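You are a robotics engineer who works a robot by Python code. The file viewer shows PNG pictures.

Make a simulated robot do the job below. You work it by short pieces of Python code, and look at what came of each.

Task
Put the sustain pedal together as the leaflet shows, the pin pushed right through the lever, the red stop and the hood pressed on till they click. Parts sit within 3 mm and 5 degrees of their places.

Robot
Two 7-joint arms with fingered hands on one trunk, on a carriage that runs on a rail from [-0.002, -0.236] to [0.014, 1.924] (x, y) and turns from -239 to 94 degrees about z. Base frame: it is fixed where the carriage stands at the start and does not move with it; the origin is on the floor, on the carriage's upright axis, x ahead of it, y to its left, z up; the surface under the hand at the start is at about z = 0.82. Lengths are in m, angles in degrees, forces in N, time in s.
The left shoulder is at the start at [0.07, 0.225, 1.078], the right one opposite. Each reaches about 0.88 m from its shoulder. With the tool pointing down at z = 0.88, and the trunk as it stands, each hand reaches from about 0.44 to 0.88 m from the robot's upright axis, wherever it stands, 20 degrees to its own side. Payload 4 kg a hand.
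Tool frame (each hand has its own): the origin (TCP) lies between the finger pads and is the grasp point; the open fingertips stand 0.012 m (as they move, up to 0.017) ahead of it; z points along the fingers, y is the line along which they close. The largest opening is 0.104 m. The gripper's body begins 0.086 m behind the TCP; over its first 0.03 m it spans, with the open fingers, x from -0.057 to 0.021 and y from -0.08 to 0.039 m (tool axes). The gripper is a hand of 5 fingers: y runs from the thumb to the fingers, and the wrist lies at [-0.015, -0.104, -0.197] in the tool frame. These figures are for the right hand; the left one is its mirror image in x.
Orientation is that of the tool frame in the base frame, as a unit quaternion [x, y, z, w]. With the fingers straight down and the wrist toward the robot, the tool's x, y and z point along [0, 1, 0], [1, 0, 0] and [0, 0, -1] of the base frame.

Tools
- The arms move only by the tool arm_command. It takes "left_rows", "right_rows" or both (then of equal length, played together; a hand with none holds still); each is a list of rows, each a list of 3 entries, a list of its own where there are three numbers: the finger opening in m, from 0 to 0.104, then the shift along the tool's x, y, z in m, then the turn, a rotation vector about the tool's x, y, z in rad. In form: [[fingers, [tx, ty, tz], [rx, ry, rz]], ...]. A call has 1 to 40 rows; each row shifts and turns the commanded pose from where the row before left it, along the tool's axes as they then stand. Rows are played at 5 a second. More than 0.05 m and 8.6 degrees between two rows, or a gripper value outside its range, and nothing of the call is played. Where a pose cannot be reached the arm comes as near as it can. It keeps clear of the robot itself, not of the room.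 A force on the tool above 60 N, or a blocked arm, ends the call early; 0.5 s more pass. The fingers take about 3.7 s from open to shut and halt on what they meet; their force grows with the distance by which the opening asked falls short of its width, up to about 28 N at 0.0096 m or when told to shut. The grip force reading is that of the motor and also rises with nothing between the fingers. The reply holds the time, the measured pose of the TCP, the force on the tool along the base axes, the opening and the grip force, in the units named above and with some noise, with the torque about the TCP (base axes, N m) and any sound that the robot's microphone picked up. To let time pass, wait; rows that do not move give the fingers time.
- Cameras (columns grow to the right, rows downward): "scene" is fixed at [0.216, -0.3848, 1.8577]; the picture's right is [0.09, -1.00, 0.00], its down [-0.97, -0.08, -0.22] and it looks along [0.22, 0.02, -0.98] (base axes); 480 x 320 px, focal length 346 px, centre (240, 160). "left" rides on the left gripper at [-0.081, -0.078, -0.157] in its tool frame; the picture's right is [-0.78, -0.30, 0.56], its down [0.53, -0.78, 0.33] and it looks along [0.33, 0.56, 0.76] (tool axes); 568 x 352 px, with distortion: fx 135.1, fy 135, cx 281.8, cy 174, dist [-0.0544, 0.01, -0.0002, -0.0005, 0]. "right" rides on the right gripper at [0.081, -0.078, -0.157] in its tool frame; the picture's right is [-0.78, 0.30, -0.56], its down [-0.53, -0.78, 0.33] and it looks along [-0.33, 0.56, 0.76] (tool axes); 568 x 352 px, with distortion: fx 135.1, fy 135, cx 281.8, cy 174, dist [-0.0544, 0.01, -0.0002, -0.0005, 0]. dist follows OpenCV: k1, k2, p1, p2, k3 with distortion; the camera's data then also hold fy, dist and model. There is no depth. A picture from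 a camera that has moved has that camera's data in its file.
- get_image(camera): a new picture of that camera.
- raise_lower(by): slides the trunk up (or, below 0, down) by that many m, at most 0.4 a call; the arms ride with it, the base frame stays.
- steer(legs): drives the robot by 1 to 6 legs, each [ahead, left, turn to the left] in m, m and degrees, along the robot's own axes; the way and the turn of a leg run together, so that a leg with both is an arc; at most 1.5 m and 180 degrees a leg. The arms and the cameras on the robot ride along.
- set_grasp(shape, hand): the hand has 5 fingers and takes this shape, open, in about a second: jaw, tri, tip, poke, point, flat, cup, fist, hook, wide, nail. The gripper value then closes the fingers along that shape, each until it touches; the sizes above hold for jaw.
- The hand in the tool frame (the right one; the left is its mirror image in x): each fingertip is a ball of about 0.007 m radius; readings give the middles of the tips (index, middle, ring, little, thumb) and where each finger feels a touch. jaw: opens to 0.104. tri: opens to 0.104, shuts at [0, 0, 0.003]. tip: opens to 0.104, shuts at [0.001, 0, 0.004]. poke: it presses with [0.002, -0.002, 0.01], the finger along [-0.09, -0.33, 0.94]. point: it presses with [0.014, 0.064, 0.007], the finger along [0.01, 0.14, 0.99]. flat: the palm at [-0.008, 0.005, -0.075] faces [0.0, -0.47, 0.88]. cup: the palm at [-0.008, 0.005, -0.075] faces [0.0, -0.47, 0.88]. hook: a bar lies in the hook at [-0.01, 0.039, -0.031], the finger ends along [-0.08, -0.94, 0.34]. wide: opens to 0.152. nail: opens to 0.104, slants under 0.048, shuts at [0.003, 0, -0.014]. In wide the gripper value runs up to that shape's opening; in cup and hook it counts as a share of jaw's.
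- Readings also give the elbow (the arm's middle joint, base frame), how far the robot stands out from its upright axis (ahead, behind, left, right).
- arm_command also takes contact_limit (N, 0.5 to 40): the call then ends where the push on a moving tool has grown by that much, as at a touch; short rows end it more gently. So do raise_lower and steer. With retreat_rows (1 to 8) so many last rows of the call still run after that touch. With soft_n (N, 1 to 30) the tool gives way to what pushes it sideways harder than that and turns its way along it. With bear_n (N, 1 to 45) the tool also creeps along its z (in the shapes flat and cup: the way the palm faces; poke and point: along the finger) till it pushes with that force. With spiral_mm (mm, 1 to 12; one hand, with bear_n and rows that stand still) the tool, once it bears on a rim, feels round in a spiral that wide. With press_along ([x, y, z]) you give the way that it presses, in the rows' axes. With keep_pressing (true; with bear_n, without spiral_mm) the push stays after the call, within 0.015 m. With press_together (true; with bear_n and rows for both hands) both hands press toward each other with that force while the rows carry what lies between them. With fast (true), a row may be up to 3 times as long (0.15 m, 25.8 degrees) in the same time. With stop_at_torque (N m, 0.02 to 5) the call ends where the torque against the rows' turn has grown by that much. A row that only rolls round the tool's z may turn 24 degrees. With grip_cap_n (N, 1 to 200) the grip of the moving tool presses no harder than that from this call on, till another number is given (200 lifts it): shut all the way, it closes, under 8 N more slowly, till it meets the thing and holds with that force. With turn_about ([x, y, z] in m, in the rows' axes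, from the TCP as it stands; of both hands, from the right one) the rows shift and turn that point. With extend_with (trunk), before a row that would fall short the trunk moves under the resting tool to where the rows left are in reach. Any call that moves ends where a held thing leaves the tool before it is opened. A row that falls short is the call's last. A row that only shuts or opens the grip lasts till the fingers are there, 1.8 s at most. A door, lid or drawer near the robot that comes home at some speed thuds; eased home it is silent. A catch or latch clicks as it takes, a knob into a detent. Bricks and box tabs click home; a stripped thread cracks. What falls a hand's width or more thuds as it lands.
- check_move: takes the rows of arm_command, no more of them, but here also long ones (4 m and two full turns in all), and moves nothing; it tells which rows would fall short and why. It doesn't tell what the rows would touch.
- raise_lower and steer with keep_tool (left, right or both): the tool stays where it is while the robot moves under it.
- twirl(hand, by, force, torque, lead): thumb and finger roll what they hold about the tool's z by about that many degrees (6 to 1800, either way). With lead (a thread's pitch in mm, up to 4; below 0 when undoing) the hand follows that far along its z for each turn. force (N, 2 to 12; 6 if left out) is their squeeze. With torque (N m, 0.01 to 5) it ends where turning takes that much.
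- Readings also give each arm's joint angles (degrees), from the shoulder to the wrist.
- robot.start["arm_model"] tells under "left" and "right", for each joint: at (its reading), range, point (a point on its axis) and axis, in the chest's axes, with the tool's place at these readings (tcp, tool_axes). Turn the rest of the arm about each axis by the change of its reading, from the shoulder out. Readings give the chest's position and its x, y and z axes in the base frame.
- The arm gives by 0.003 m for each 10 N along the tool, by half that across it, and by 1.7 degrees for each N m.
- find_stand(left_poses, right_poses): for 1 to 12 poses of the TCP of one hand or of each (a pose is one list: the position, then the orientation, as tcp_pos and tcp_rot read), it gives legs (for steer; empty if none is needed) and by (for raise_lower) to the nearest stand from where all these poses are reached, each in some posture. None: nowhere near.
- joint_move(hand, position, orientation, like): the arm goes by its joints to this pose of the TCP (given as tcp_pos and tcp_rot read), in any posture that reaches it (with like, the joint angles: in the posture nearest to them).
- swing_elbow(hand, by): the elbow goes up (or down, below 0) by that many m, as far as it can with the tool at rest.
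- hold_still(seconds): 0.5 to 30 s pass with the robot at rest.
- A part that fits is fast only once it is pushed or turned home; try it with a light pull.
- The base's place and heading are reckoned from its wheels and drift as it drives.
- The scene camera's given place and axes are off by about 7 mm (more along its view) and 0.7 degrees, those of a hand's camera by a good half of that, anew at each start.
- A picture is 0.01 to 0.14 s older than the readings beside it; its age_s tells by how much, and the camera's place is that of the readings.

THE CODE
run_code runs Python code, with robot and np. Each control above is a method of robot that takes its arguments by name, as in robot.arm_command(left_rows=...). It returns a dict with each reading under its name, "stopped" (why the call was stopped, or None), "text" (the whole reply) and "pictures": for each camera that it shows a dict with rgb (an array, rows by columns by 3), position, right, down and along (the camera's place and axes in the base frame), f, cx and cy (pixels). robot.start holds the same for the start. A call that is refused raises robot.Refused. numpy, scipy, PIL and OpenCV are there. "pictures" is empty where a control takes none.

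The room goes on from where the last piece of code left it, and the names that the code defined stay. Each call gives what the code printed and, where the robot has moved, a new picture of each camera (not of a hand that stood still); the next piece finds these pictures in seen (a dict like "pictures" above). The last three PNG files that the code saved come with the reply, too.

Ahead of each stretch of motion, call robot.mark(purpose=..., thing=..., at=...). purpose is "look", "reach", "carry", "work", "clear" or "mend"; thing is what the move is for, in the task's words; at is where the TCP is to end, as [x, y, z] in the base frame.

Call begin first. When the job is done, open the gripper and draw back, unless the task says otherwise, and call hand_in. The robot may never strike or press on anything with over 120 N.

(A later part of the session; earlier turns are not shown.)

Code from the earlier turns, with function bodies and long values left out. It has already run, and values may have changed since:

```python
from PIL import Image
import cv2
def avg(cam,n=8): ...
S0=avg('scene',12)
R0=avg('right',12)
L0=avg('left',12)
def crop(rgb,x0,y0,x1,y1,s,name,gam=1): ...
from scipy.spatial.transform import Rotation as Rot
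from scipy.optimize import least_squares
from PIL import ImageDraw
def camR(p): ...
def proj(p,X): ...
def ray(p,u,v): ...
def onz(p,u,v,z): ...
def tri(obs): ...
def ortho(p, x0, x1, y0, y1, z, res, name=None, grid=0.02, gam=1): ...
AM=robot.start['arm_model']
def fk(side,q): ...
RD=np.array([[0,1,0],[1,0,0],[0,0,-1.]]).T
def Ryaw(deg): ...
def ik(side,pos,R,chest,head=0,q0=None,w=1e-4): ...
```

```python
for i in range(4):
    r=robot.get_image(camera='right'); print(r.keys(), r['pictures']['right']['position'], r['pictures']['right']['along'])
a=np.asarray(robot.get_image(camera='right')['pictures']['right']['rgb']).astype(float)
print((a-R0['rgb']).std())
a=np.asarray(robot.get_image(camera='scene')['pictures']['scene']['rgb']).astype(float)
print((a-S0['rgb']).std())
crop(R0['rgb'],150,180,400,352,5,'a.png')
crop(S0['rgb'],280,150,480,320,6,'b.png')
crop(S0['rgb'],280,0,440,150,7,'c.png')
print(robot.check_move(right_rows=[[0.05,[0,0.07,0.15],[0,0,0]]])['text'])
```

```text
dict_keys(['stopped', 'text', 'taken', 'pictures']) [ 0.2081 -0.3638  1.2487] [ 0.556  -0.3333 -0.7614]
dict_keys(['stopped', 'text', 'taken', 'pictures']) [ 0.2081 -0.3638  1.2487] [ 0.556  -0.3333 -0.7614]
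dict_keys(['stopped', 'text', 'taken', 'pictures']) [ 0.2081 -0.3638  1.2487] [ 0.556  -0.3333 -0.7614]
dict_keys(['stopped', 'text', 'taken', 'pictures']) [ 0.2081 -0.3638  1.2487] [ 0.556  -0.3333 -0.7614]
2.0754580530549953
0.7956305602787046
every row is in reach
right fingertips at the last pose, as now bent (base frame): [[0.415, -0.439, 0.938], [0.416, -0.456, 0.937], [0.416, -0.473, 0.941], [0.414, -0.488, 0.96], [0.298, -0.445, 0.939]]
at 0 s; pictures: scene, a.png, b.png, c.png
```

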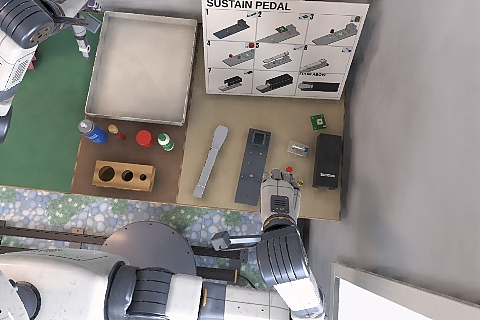

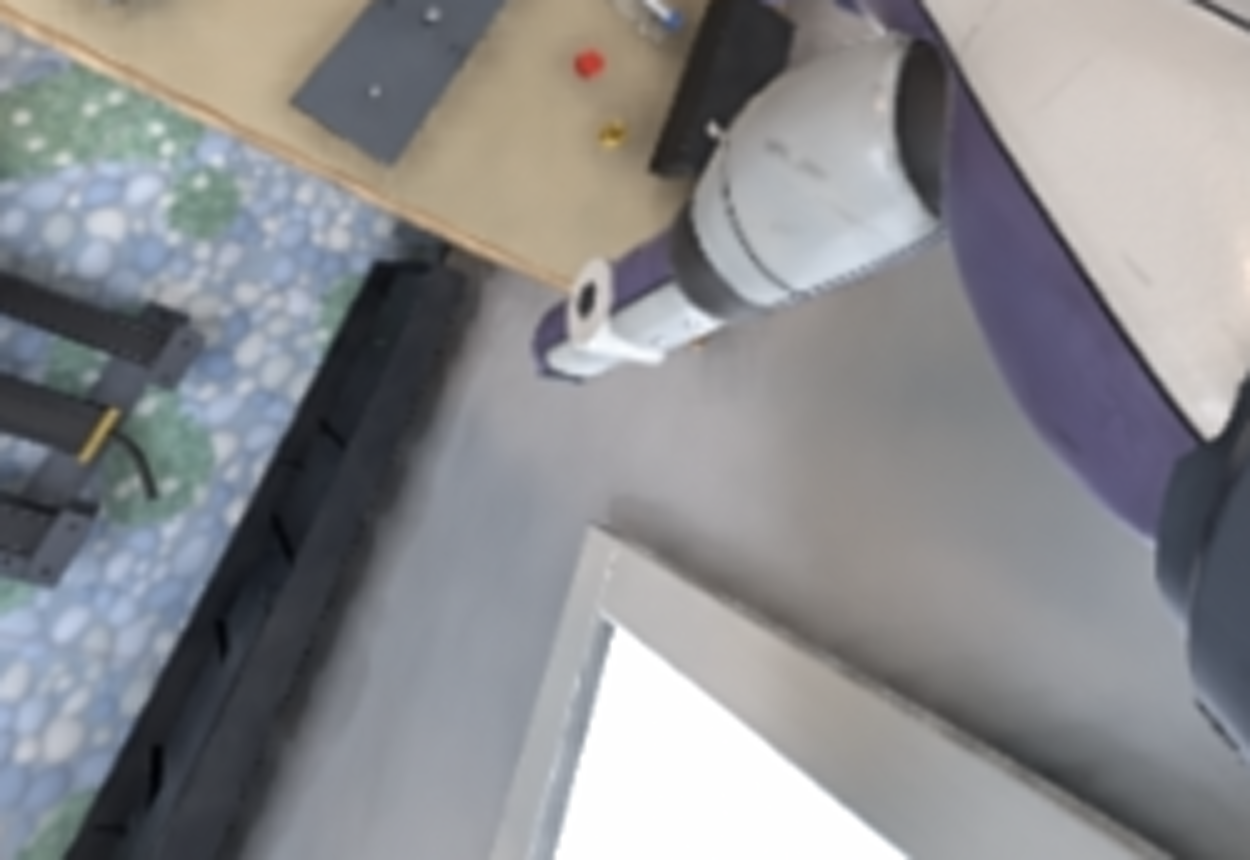

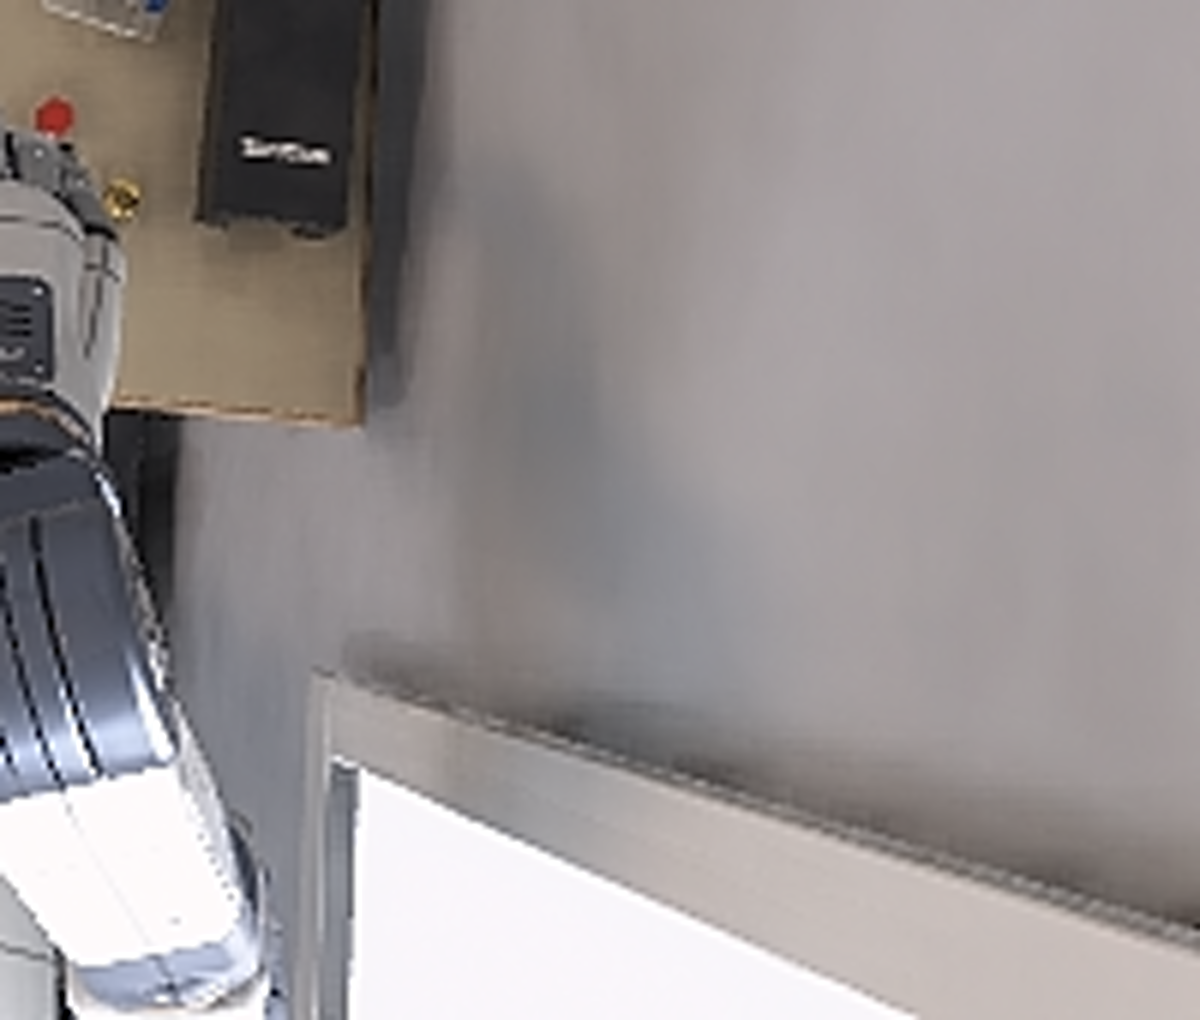

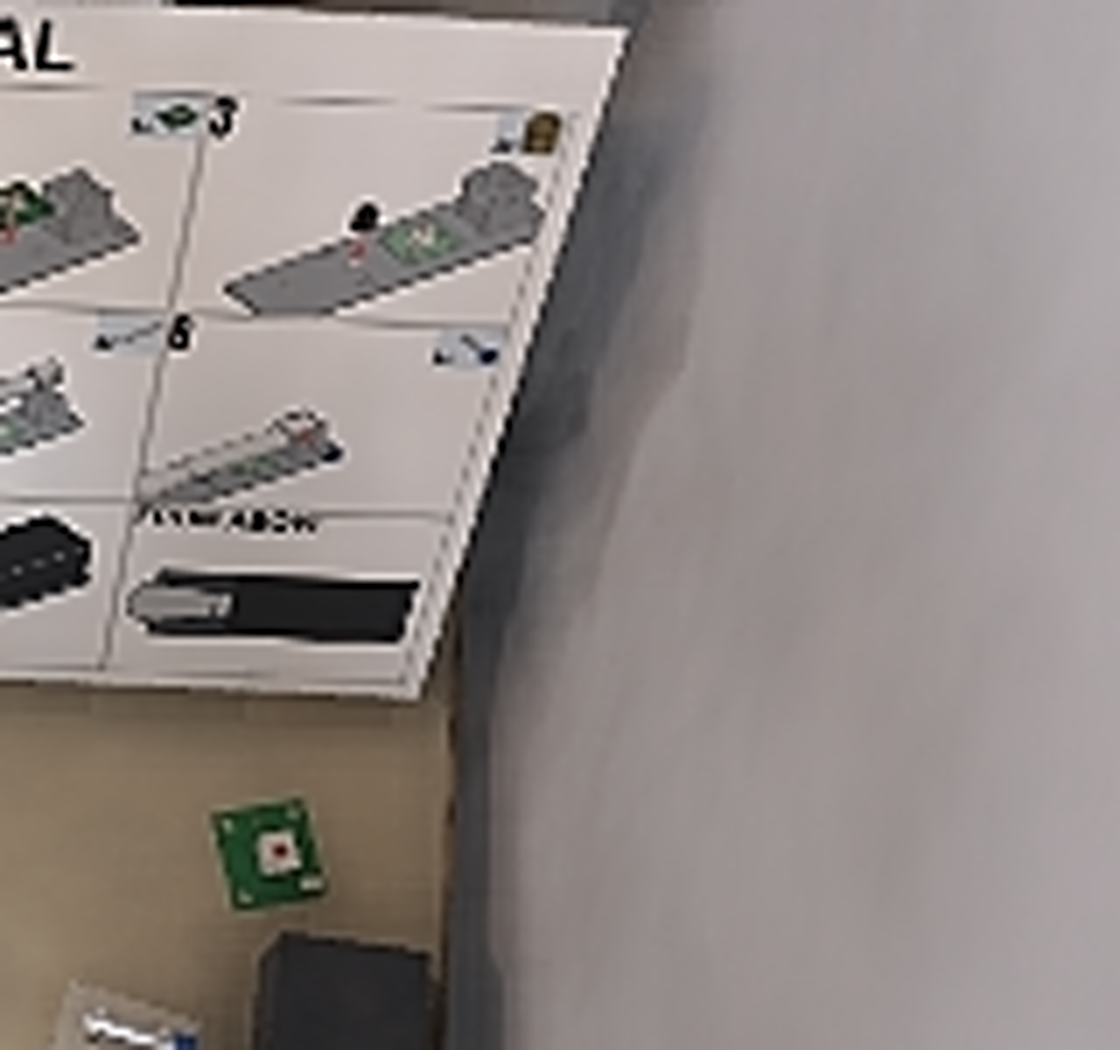

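```python
print('wall foot',onz(S0,309.5,230,0.1),onz(S0,309.5,230,0.0))
LOG=[]; VIEWS={}
ST={'last':robot.start}
def pose(r,side='right'):
    return np.array(r[side+'_tcp_pos'],float),Rot.from_quat(r[side+'_tcp_rot']).as_matrix()
CMD={'right':[np.array([0.2865,-0.4455,1.0912]),RD.copy(),0.104],'left':[np.array([0.6243,-0.021,1.1445]),RD.copy(),0.104]}
def ypr(R):
    return np.round(Rot.from_matrix(R@RD.T).as_euler('ZYX',degrees=True),2)
def show(r,side='right',full=False):
    ST['last']=r; LOG.append(r)
    if full: print(r['text']); return
    p,R=pose(r,side)
    print('t',r['time'],'stop',r['stopped'],'| pos',p,'ypr',ypr(R),'F',r[side+'_force'],'T',r[side+'_ft_torque'],'w',r[side+'_width'],'gf',r[side+'_finger_force'])
    known=set(robot.start.keys())
    ex={k:v for k,v in r.items() if k not in known}
    print('   q',r[side+'_joint angles'],'elbow',r[side+'_elbow'],ex)
def mkrows(side,wps,step=0.03,astep=7.5):
    # wps: list of (pos,R,opening[,n]); straight pieces from the commanded pose
    p,R,w=CMD[side]; rows=[]
    for wp in wps:
        p1=p if wp[0] is None else np.array(wp[0],float); R1=R if wp[1] is None else wp[1]; w1=w if wp[2] is None else wp[2]
        rv=Rot.from_matrix(R.T@R1).as_rotvec()
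        n=max(1,int(np.ceil(np.linalg.norm(p1-p)/step-1e-6)),int(np.ceil(np.degrees(np.linalg.norm(rv))/astep)))
        if len(wp)>3: n=max(n,wp[3])
        Rc=R.copy()
        for i in range(n):
            rows.append([float(w1),(Rc.T@(p1-p)/n).tolist(),(rv/n).tolist()])
            Rc=Rc@Rot.from_rotvec(rv/n).as_matrix()
        p,R,w=p1,R1,w1
    return rows,[p,R,w]
def chk(wps,side='right',**k):
    rows,_=mkrows(side,wps,**k); print(len(rows),robot.check_move(**{side+'_rows':rows})['text'])
def go(wps,side='right',step=0.03,astep=7.5,full=False,**kw):
    rows,end=mkrows(side,wps,step,astep)
    r=robot.arm_command(**{side+'_rows':rows},**kw)
    CMD[side]=end
    if r['stopped'] or 'bear_n' in kw or 'soft_n' in kw:
        p,R=pose(r,side); CMD[side][0]=p
        if 'soft_n' in kw: CMD[side][1]=R
    show(r,side,full); return r
def snap(name,cam='right',n=6):
    q=avg(cam,n); q['read']=ST['last']; q['cmd']=[np.copy(x) for x in CMD[cam]] if cam in CMD else None; q['cam']=cam
    VIEWS[name]=q; return q
VIEWS['r0']=R0;R0['cam']='right';VIEWS['l0']=L0;L0['cam']='left';VIEWS['s0']=S0;S0['cam']='scene'
robot.mark(purpose='reach',thing='green switch board',at=[0.575,-0.605,0.83])
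r=robot.raise_lower(by=0.2,keep_tool='right'); show(r,full=True)
```

```text
wall foot [ 0.28590067 -0.72677841  0.1       ] [ 0.28987749 -0.74623443  0.        ]
time: 3.3
left_tcp_pos: [0.6248, -0.0214, 1.3442]
left_tcp_rot: [0.708, 0.706, 0.0, 0.0]
left_force: [-0.1, -0.4, -0.9]
left_ft_torque: [-0.01, 0.02, -0.04]
left_width: 0.1036
left_finger_force: 0.1
left_shape: jaw
left_fingertips: [[-0.0056, 0.0586, 0.0027], [0.011, 0.0593, 0.004], [0.0279, 0.0598, -0.0001], [0.0424, 0.0567, -0.0197], [-0.0005, -0.0588, 0.0029]]
left_joint angles: [93.7, -3.6, -40.7, 67.7, 34.5, -113.6, 43.1]
left_elbow: [0.4063, 0.193, 1.3151]
right_tcp_pos: [0.2877, -0.4459, 1.0918]
right_tcp_rot: [0.707, 0.707, 0.0, 0.0]
right_force: [-0.9, -0.7, -0.8]
right_ft_torque: [-0.01, -0.02, -0.02]
right_width: 0.1037
right_finger_force: 0.1
right_shape: jaw
right_fingertips: [[0.006, 0.0578, 0.0026], [-0.0111, 0.0592, 0.0037], [-0.0282, 0.0587, -0.0006], [-0.0435, 0.0571, -0.0188], [-0.0002, -0.0587, 0.0025]]
right_joint angles: [-30.1, 41.1, 67.4, 140.5, 73.7, -98.8, 3.8]
right_elbow: [-0.046, -0.4636, 1.062]
trunk travel left (down, up): [-0.773, 0.167]
robot x, y, heading: [0.0001, -0.0001, 0.1]
stands out: [0.7, 0.228, 2.145, 0.536]
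chest position: [-0.0013, -0.0001, 1.2762]
chest axes: [[1.0, 0.0, 0.0002], [0.0, 1.0, -0.0001], [-0.0002, 0.0001, 1.0]]
at 3 s; pictures: scene, left
```

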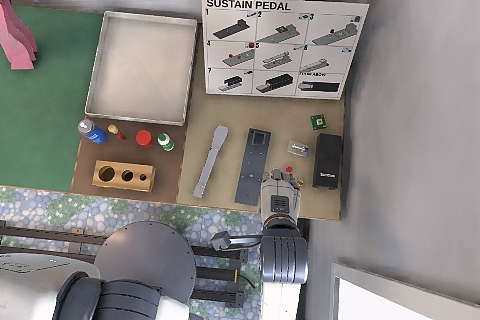

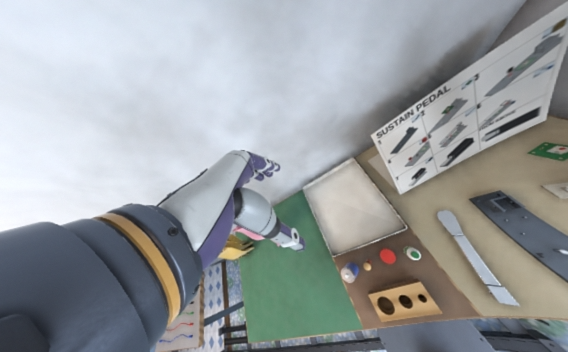

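```python
snap('l1','left');snap('r0b')
print(VIEWS['r0b']['position'],VIEWS['r0b']['along'])
r=go([((0.355,-0.45,0.915),Ryaw(0),0.104)])
v=snap('r1'); print(v['position'],v['along'])
crop(v['rgb'],100,0,400,280,4,'a.png')
ortho(v,0.26,0.66,-0.72,-0.2,0.82,0.0004,'b.png')
```

```text
[ 0.2079 -0.3639  1.2482] [ 0.5561 -0.3334 -0.7613]
t 5.2 stop None | pos [ 0.3571 -0.4493  0.9122] ypr [0.   0.08 0.08] F [-0.4, 0.8, 0.4] T [-0.02, 0.04, -0.02] w 0.1037 gf 0.0
   q [-28.2, 31.4, 35.8, 124.3, 48.0, -72.6, -7.2] elbow [-0.0511, -0.4102, 1.0173] {"right joints allow a turn about the tool's z of": [130.0, -200.0]}
[ 0.2801 -0.3676  1.0691] [ 0.5561 -0.3334 -0.7613]
at 5 s; pictures: scene, right, a.png, b.png
```

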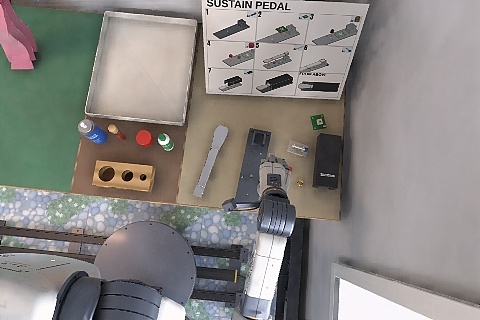

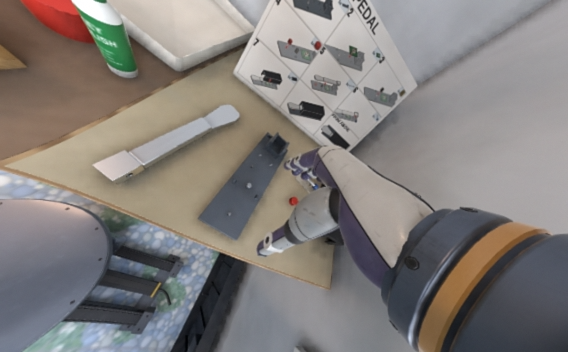

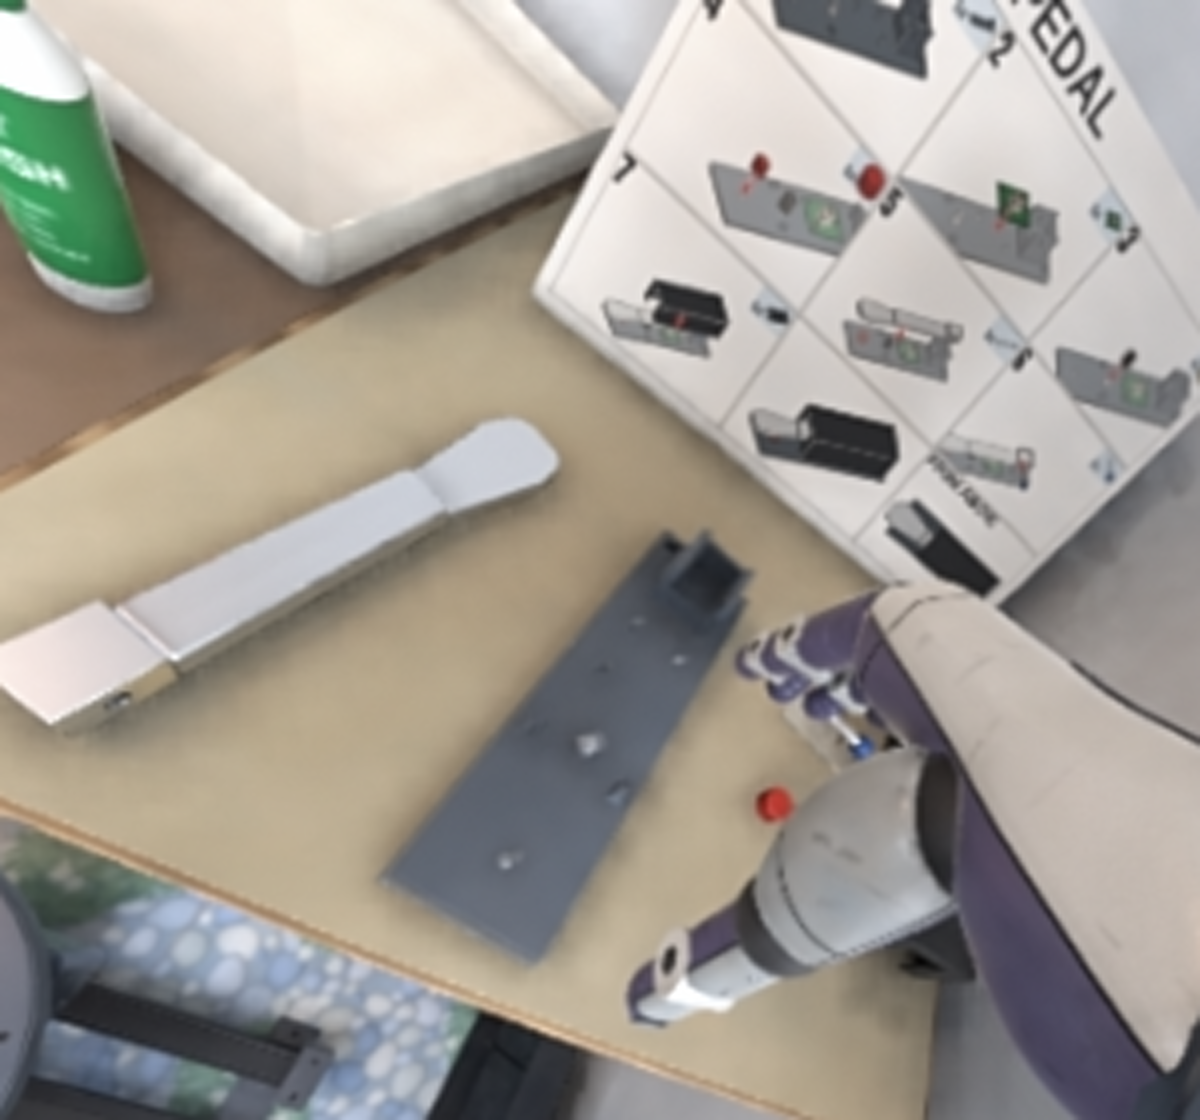

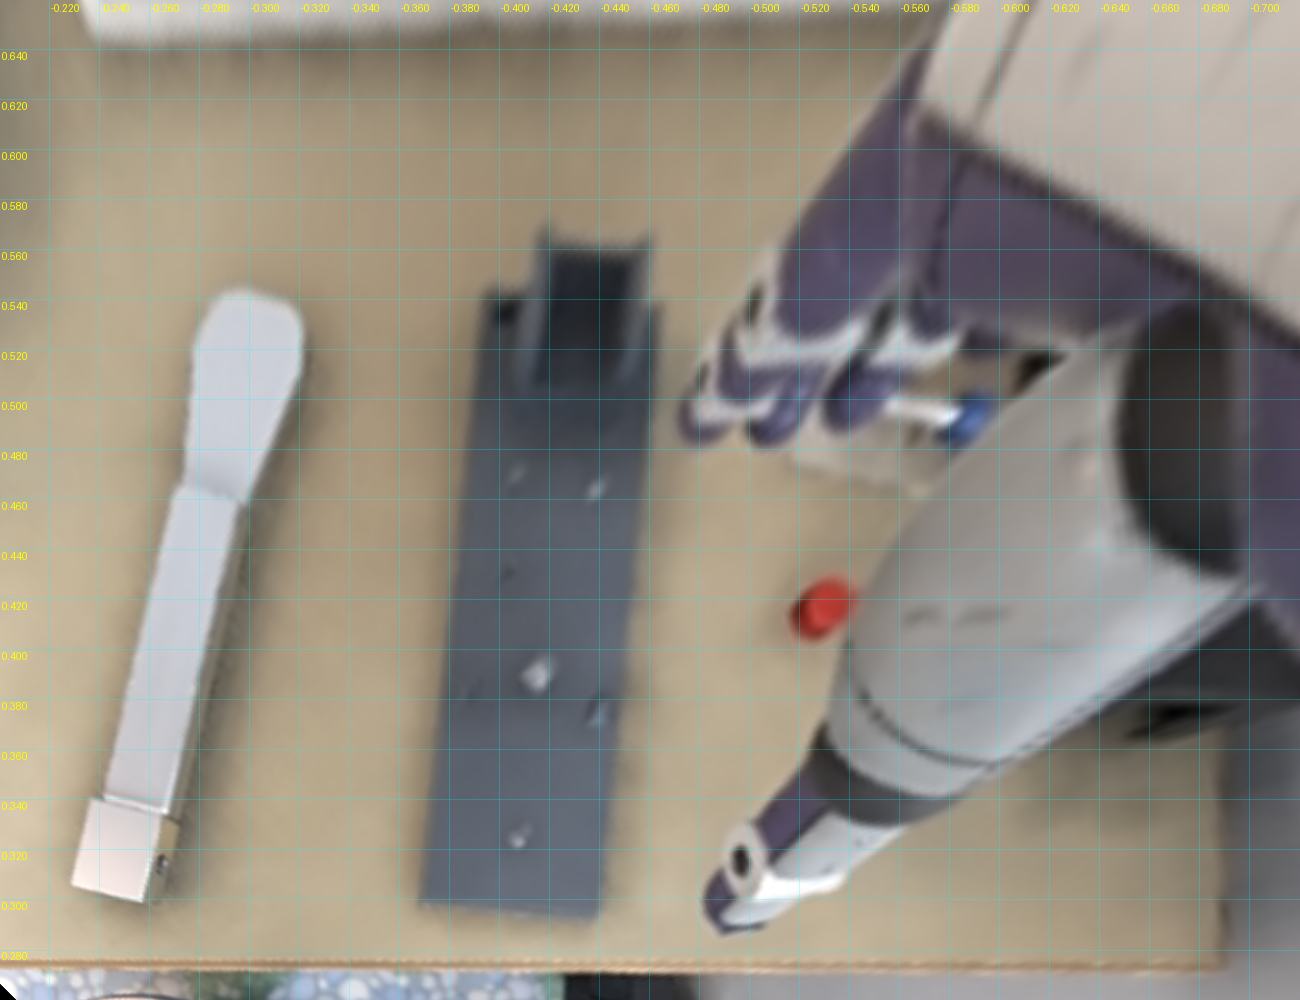

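```python
snap('s1','scene')
r=go([((0.45,-0.525,0.91),Ryaw(0),0.104)])
v=snap('r2'); print(v['position']-[-0.078,0.081,0.157],v['along'])
snap('s2','scene')
crop(v['rgb'],100,0,400,280,4,'a.png')
ortho(v,0.26,0.66,-0.72,-0.2,0.82,0.0004,'b.png')
```

```text
t 7.0 stop None | pos [ 0.4494 -0.5237  0.9084] ypr [0.   0.08 0.08] F [0.3, -0.5, 0.2] T [-0.01, -0.02, -0.02] w 0.1037 gf 0.0
   q [-10.4, 42.3, 26.7, 100.8, 52.1, -69.6, -12.3] elbow [0.0424, -0.4588, 1.0354] {"right joints allow a turn about the tool's z of": [240.0, -170.0]}
[ 0.4504 -0.5233  0.9076] [ 0.5546 -0.3326 -0.7627]
at 7 s; pictures: scene, right, a.png, b.png
```

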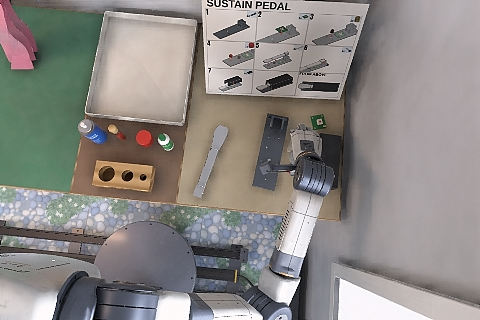

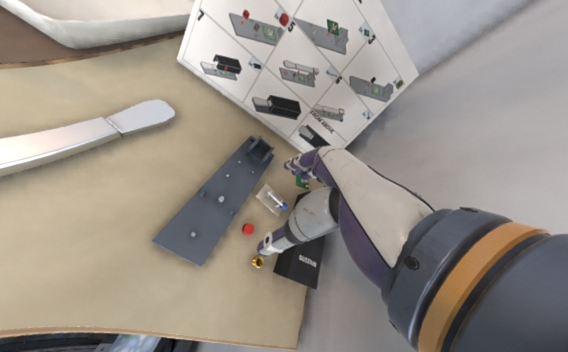

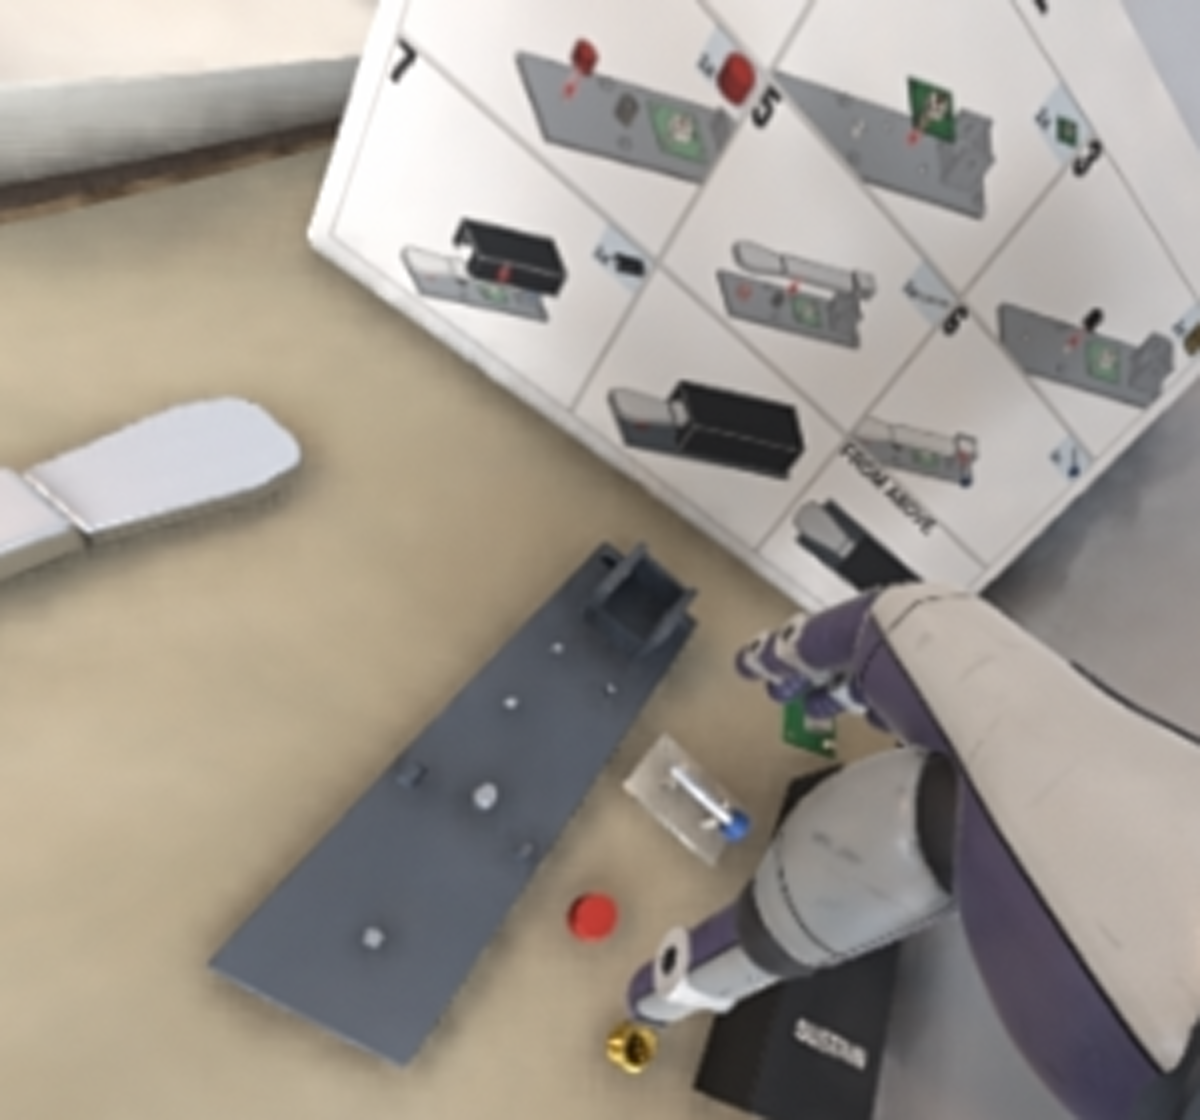

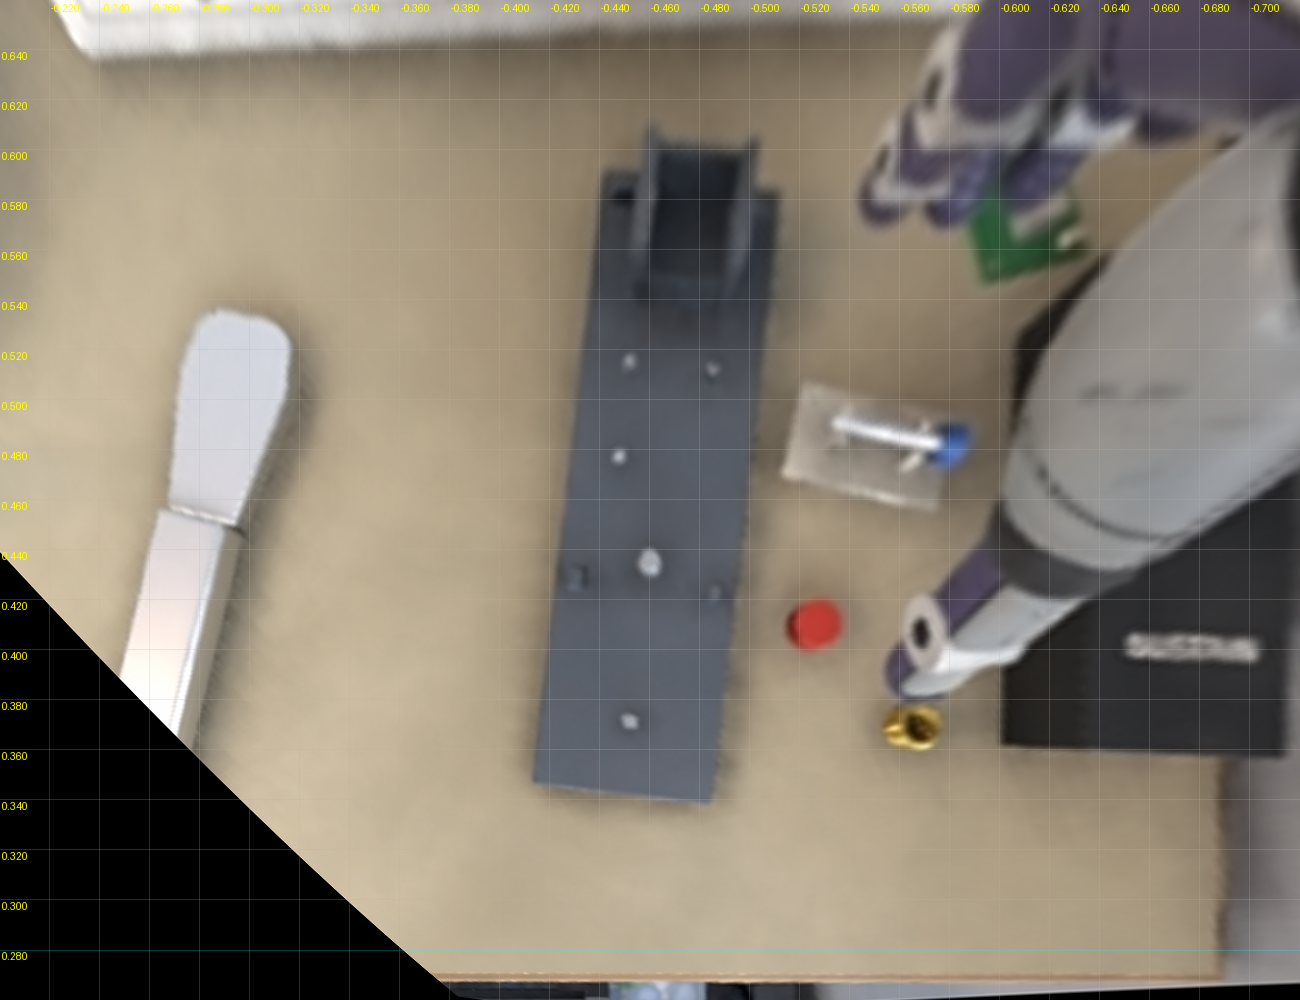

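```python
print(LOG[-1]['text']); print(LOG[-2]['text'][-300:])
s=snap('s2b','scene'); v=snap('r2b')
print(np.abs(s['rgb']-VIEWS['s2']['rgb']).max(), np.abs(v['rgb']-VIEWS['r2']['rgb']).max(), v['position'],VIEWS['r2']['position'])
a=np.concatenate([VIEWS[k]['rgb'][100:230,180:360] for k in('s0','s1','s2b')],1)
crop(a,0,0,540,130,3,'a.png')
```

```text
time: 7.0
left_tcp_pos: [0.6247, -0.0213, 1.3438]
left_tcp_rot: [0.708, 0.706, 0.0, 0.0]
left_force: [-0.1, 0.7, 0.5]
left_ft_torque: [0.01, -0.02, -0.01]
left_width: 0.1036
left_finger_force: 0.1
left_shape: jaw
left_fingertips: [[-0.0056, 0.0586, 0.0027], [0.011, 0.0593, 0.004], [0.0279, 0.0598, -0.0001], [0.0424, 0.0567, -0.0197], [-0.0005, -0.0588, 0.0029]]
left_joint angles: [94.0, -3.7, -40.7, 67.5, 34.5, -113.6, 43.0]
left_elbow: [0.4067, 0.1905, 1.3157]
right_tcp_pos: [0.4494, -0.5237, 0.9084]
right_tcp_rot: [0.707, 0.707, 0.0, -0.001]
right_force: [0.3, -0.5, 0.2]
right_ft_torque: [-0.01, -0.02, -0.02]
right_width: 0.1037
right_finger_force: 0.0
right_shape: jaw
right_fingertips: [[0.006, 0.0578, 0.0026], [-0.0111, 0.0592, 0.0037], [-0.0282, 0.0587, -0.0006], [-0.0435, 0.0571, -0.0188], [-0.0002, -0.0587, 0.0025]]
right_joint angles: [-10.4, 42.3, 26.7, 100.8, 52.1, -69.6, -12.3]
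right_elbow: [0.0424, -0.4588, 1.0354]
right joints allow a turn about the tool's z of: [240.0, -170.0]
trunk travel left (down, up): [-0.773, 0.167]
robot x, y, heading: [0.0001, -0.0001, 0.1]
stands out: [0.701, 0.228, 2.145, 0.586]
chest position: [0.0009, -0.001, 1.2767]
chest axes: [[1.0, -0.0001, -0.0002], [0.0001, 1.0, 0.0001], [0.0002, -0.0001, 1.0]]
llow a turn about the tool's z of: [130.0, -200.0]
trunk travel left (down, up): [-0.773, 0.167]
robot x, y, heading: [0.0001, -0.0001, 0.1]
stands out: [0.701, 0.228, 2.145, 0.512]
chest position: [0.0009, -0.001, 1.2768]
chest axes: [[1.0, 0.0, -0.0003], [0.0, 1.0, 0.0001], [0.0003, -0.0001, 1.0]]
2.1666666666666714 5.666666666666686 [ 0.3724 -0.4423  1.0646] [ 0.3724 -0.4423  1.0646]
at 7 s; pictures: a.png
```

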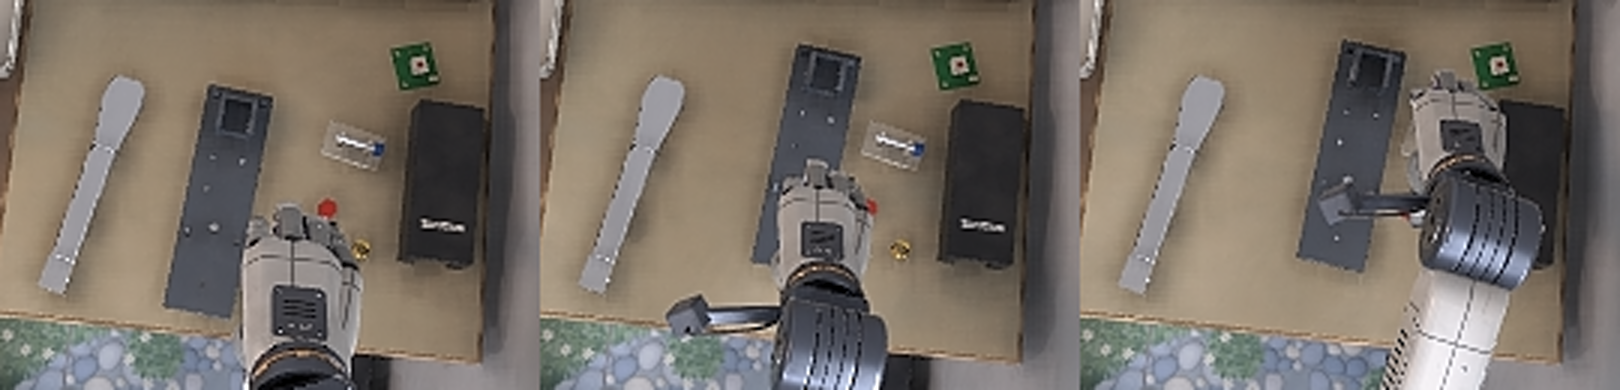

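```python
r=robot.set_grasp(shape='tip',hand='right'); show(r); print(r['right_fingertips'])
r=go([((0.545,-0.585,0.91),Ryaw(8),0.06,8)]); print(r['right_fingertips'])
v=snap('r3'); print(v['position'],v['along'])
snap('s3','scene')
crop(v['rgb'],120,0,420,300,4,'a.png')
ortho(v,0.32,0.66,-0.72,-0.36,0.82,0.0003,'b.png')
```

```text
t 7.9 stop None | pos [ 0.4493 -0.5238  0.9085] ypr [0. 0. 0.] F [0.2, 0.1, 0.9] T [0.0, 0.05, 0.01] w 0.0975 gf 0.1
   q [-10.4, 42.3, 26.7, 100.9, 52.0, -69.5, -12.3] elbow [0.0444, -0.4614, 1.0307] {}
[[0.0002, 0.058, 0.0018], [-0.0084, -0.0026, -0.0428], [-0.025, -0.0068, -0.0522], [-0.0362, -0.0092, -0.0568], [-0.0002, -0.0587, 0.0025]]
t 9.9 stop None | pos [ 0.5438 -0.5848  0.9095] ypr [7.7  0.15 0.17] F [1.3, 0.2, -0.9] T [0.0, 0.01, -0.03] w 0.0586 gf 0.1
   q [17.0, 48.1, 10.6, 69.6, 60.0, -68.1, -32.1] elbow [0.1537, -0.4813, 1.0683] {"right joints allow a turn about the tool's z of": [160.0, -50.0]}
[[0.0011, 0.036, 0.0038], [-0.0088, -0.0044, -0.0471], [-0.0257, -0.0071, -0.0553], [-0.0375, -0.0077, -0.0627], [-0.0002, -0.0382, 0.003]]
[ 0.4562 -0.5133  1.068 ] [ 0.5929 -0.2549 -0.7639]
at 10 s; pictures: scene, right, a.png, b.png
```

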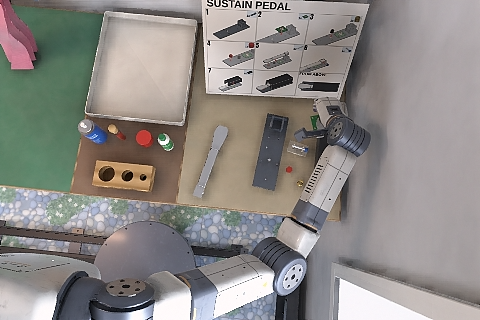

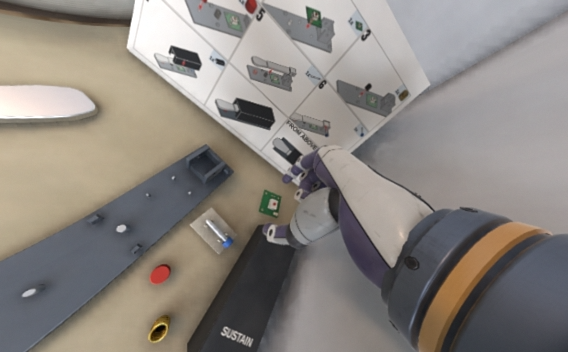

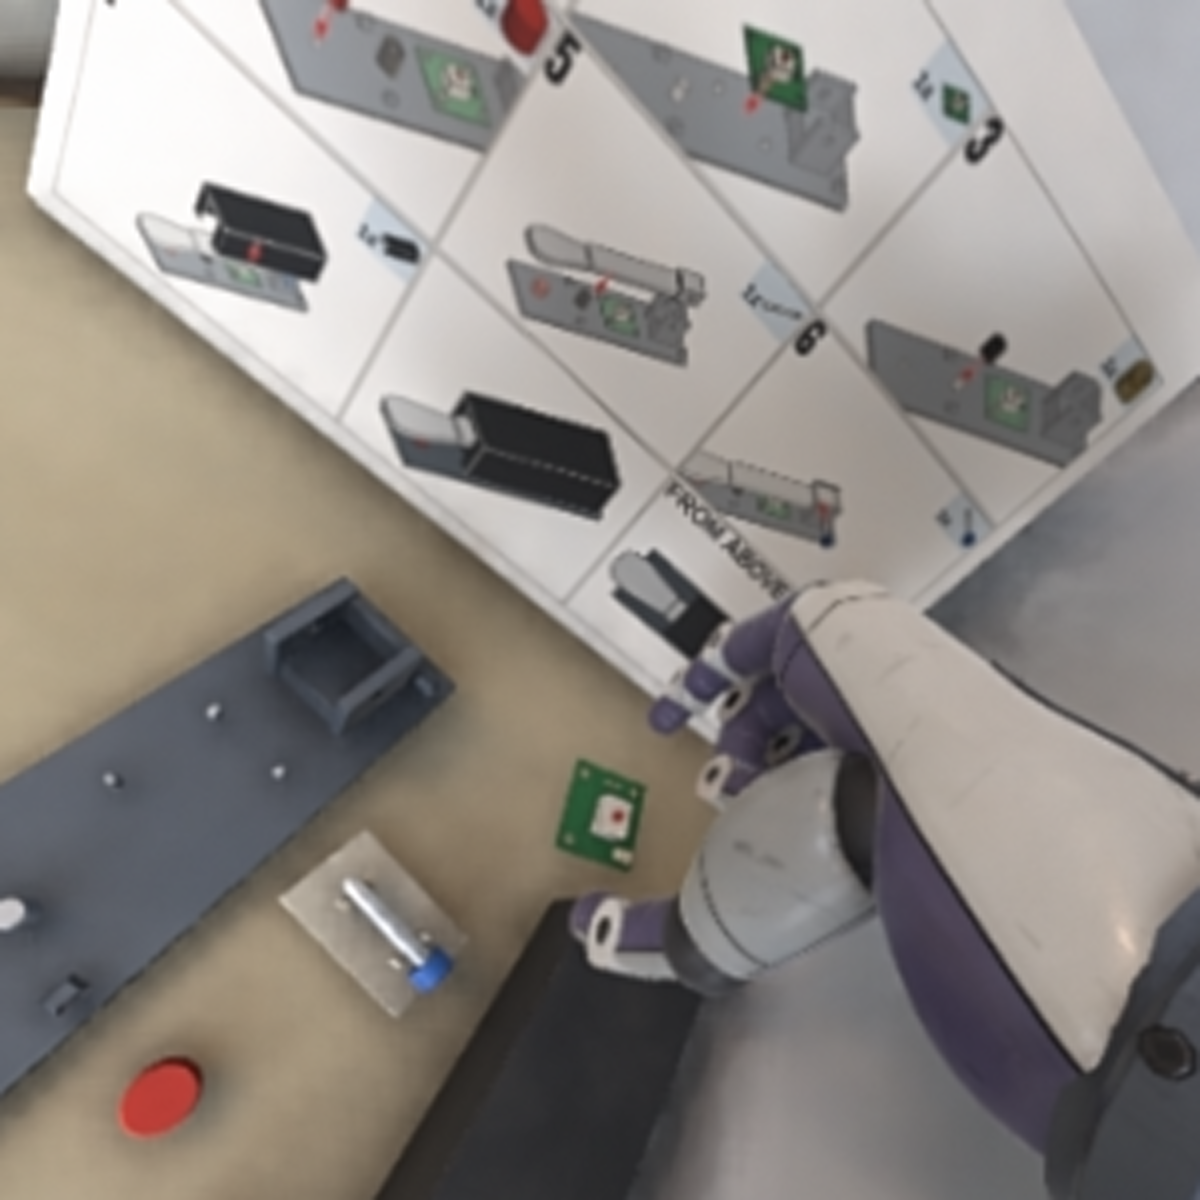

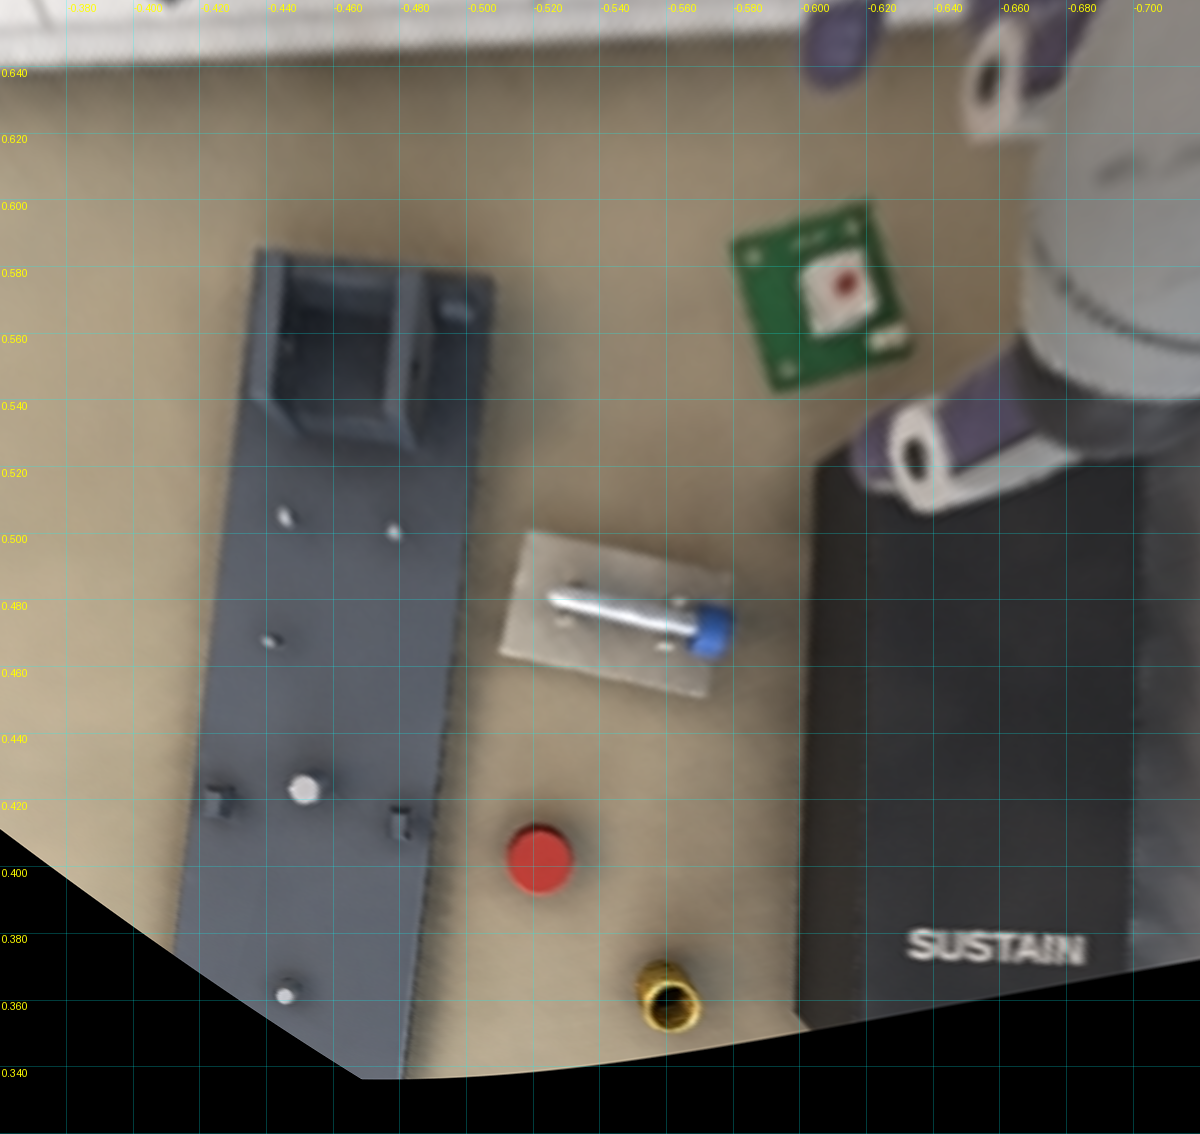

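```python
def planeview(p,O,ex,ey,w,h,res):
    a,b=np.meshgrid(np.arange(0,w,res),np.arange(h,0,-res))
    X=O+a[...,None]*ex+b[...,None]*ey
    uv=proj(p,X).astype(np.float32)
    return cv2.remap(np.asarray(p['rgb']).astype(np.float32),uv[...,0],uv[...,1],cv2.INTER_CUBIC)
def save(a,name): Image.fromarray(np.clip(a,0,255).astype(np.uint8)).save(name)
V=VIEWS
BL=tri([(V['r0'],229.5,108.5),(V['r1'],100+533/4-.5,290/4-.5),(V['r2'],100+307/4-.5,238/4-.5),(V['r3'],120+27/4-.5,192/4-.5)]);print(BL)
TR=tri([(V['r0'],357.8,113.5),(V['s0'],369.3,4),(V['r3'],428.5,84.5)]);print(TR)
ex=np.array([0.045,-1,0]);ex/=np.linalg.norm(ex)
ey=TR[0]-BL[0];ey-=ex*(ey@ex);ey/=np.linalg.norm(ey);print(ey)
LEAF=(BL[0],ex,ey)
save(planeview(V['r3'],BL[0],ex,ey,0.45,0.3,0.0003),'a.png')
save(planeview(V['r3'],BL[0]+ex*0.14+ey*0.09,ex,ey,0.3,0.19,0.0002),'b.png')
crop(V['r3']['rgb'],250,180,295,225,22,'c.png')
```

```text
(array([ 0.62416152, -0.24420477,  0.83580555]), [array([0.07, 0.21]), array([-0.21,  0.38]), array([-0.07, -0.65]), array([ 0.09, -0.4 ])])
(array([ 0.81712901, -0.66359331,  1.09220323]), [array([ 0.76, -0.86]), array([0.79, 1.12]), array([-2.61,  0.43])])
[0.56078993 0.02523555 0.82757346]
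at 10 s; pictures: a.png, b.png, c.png
```

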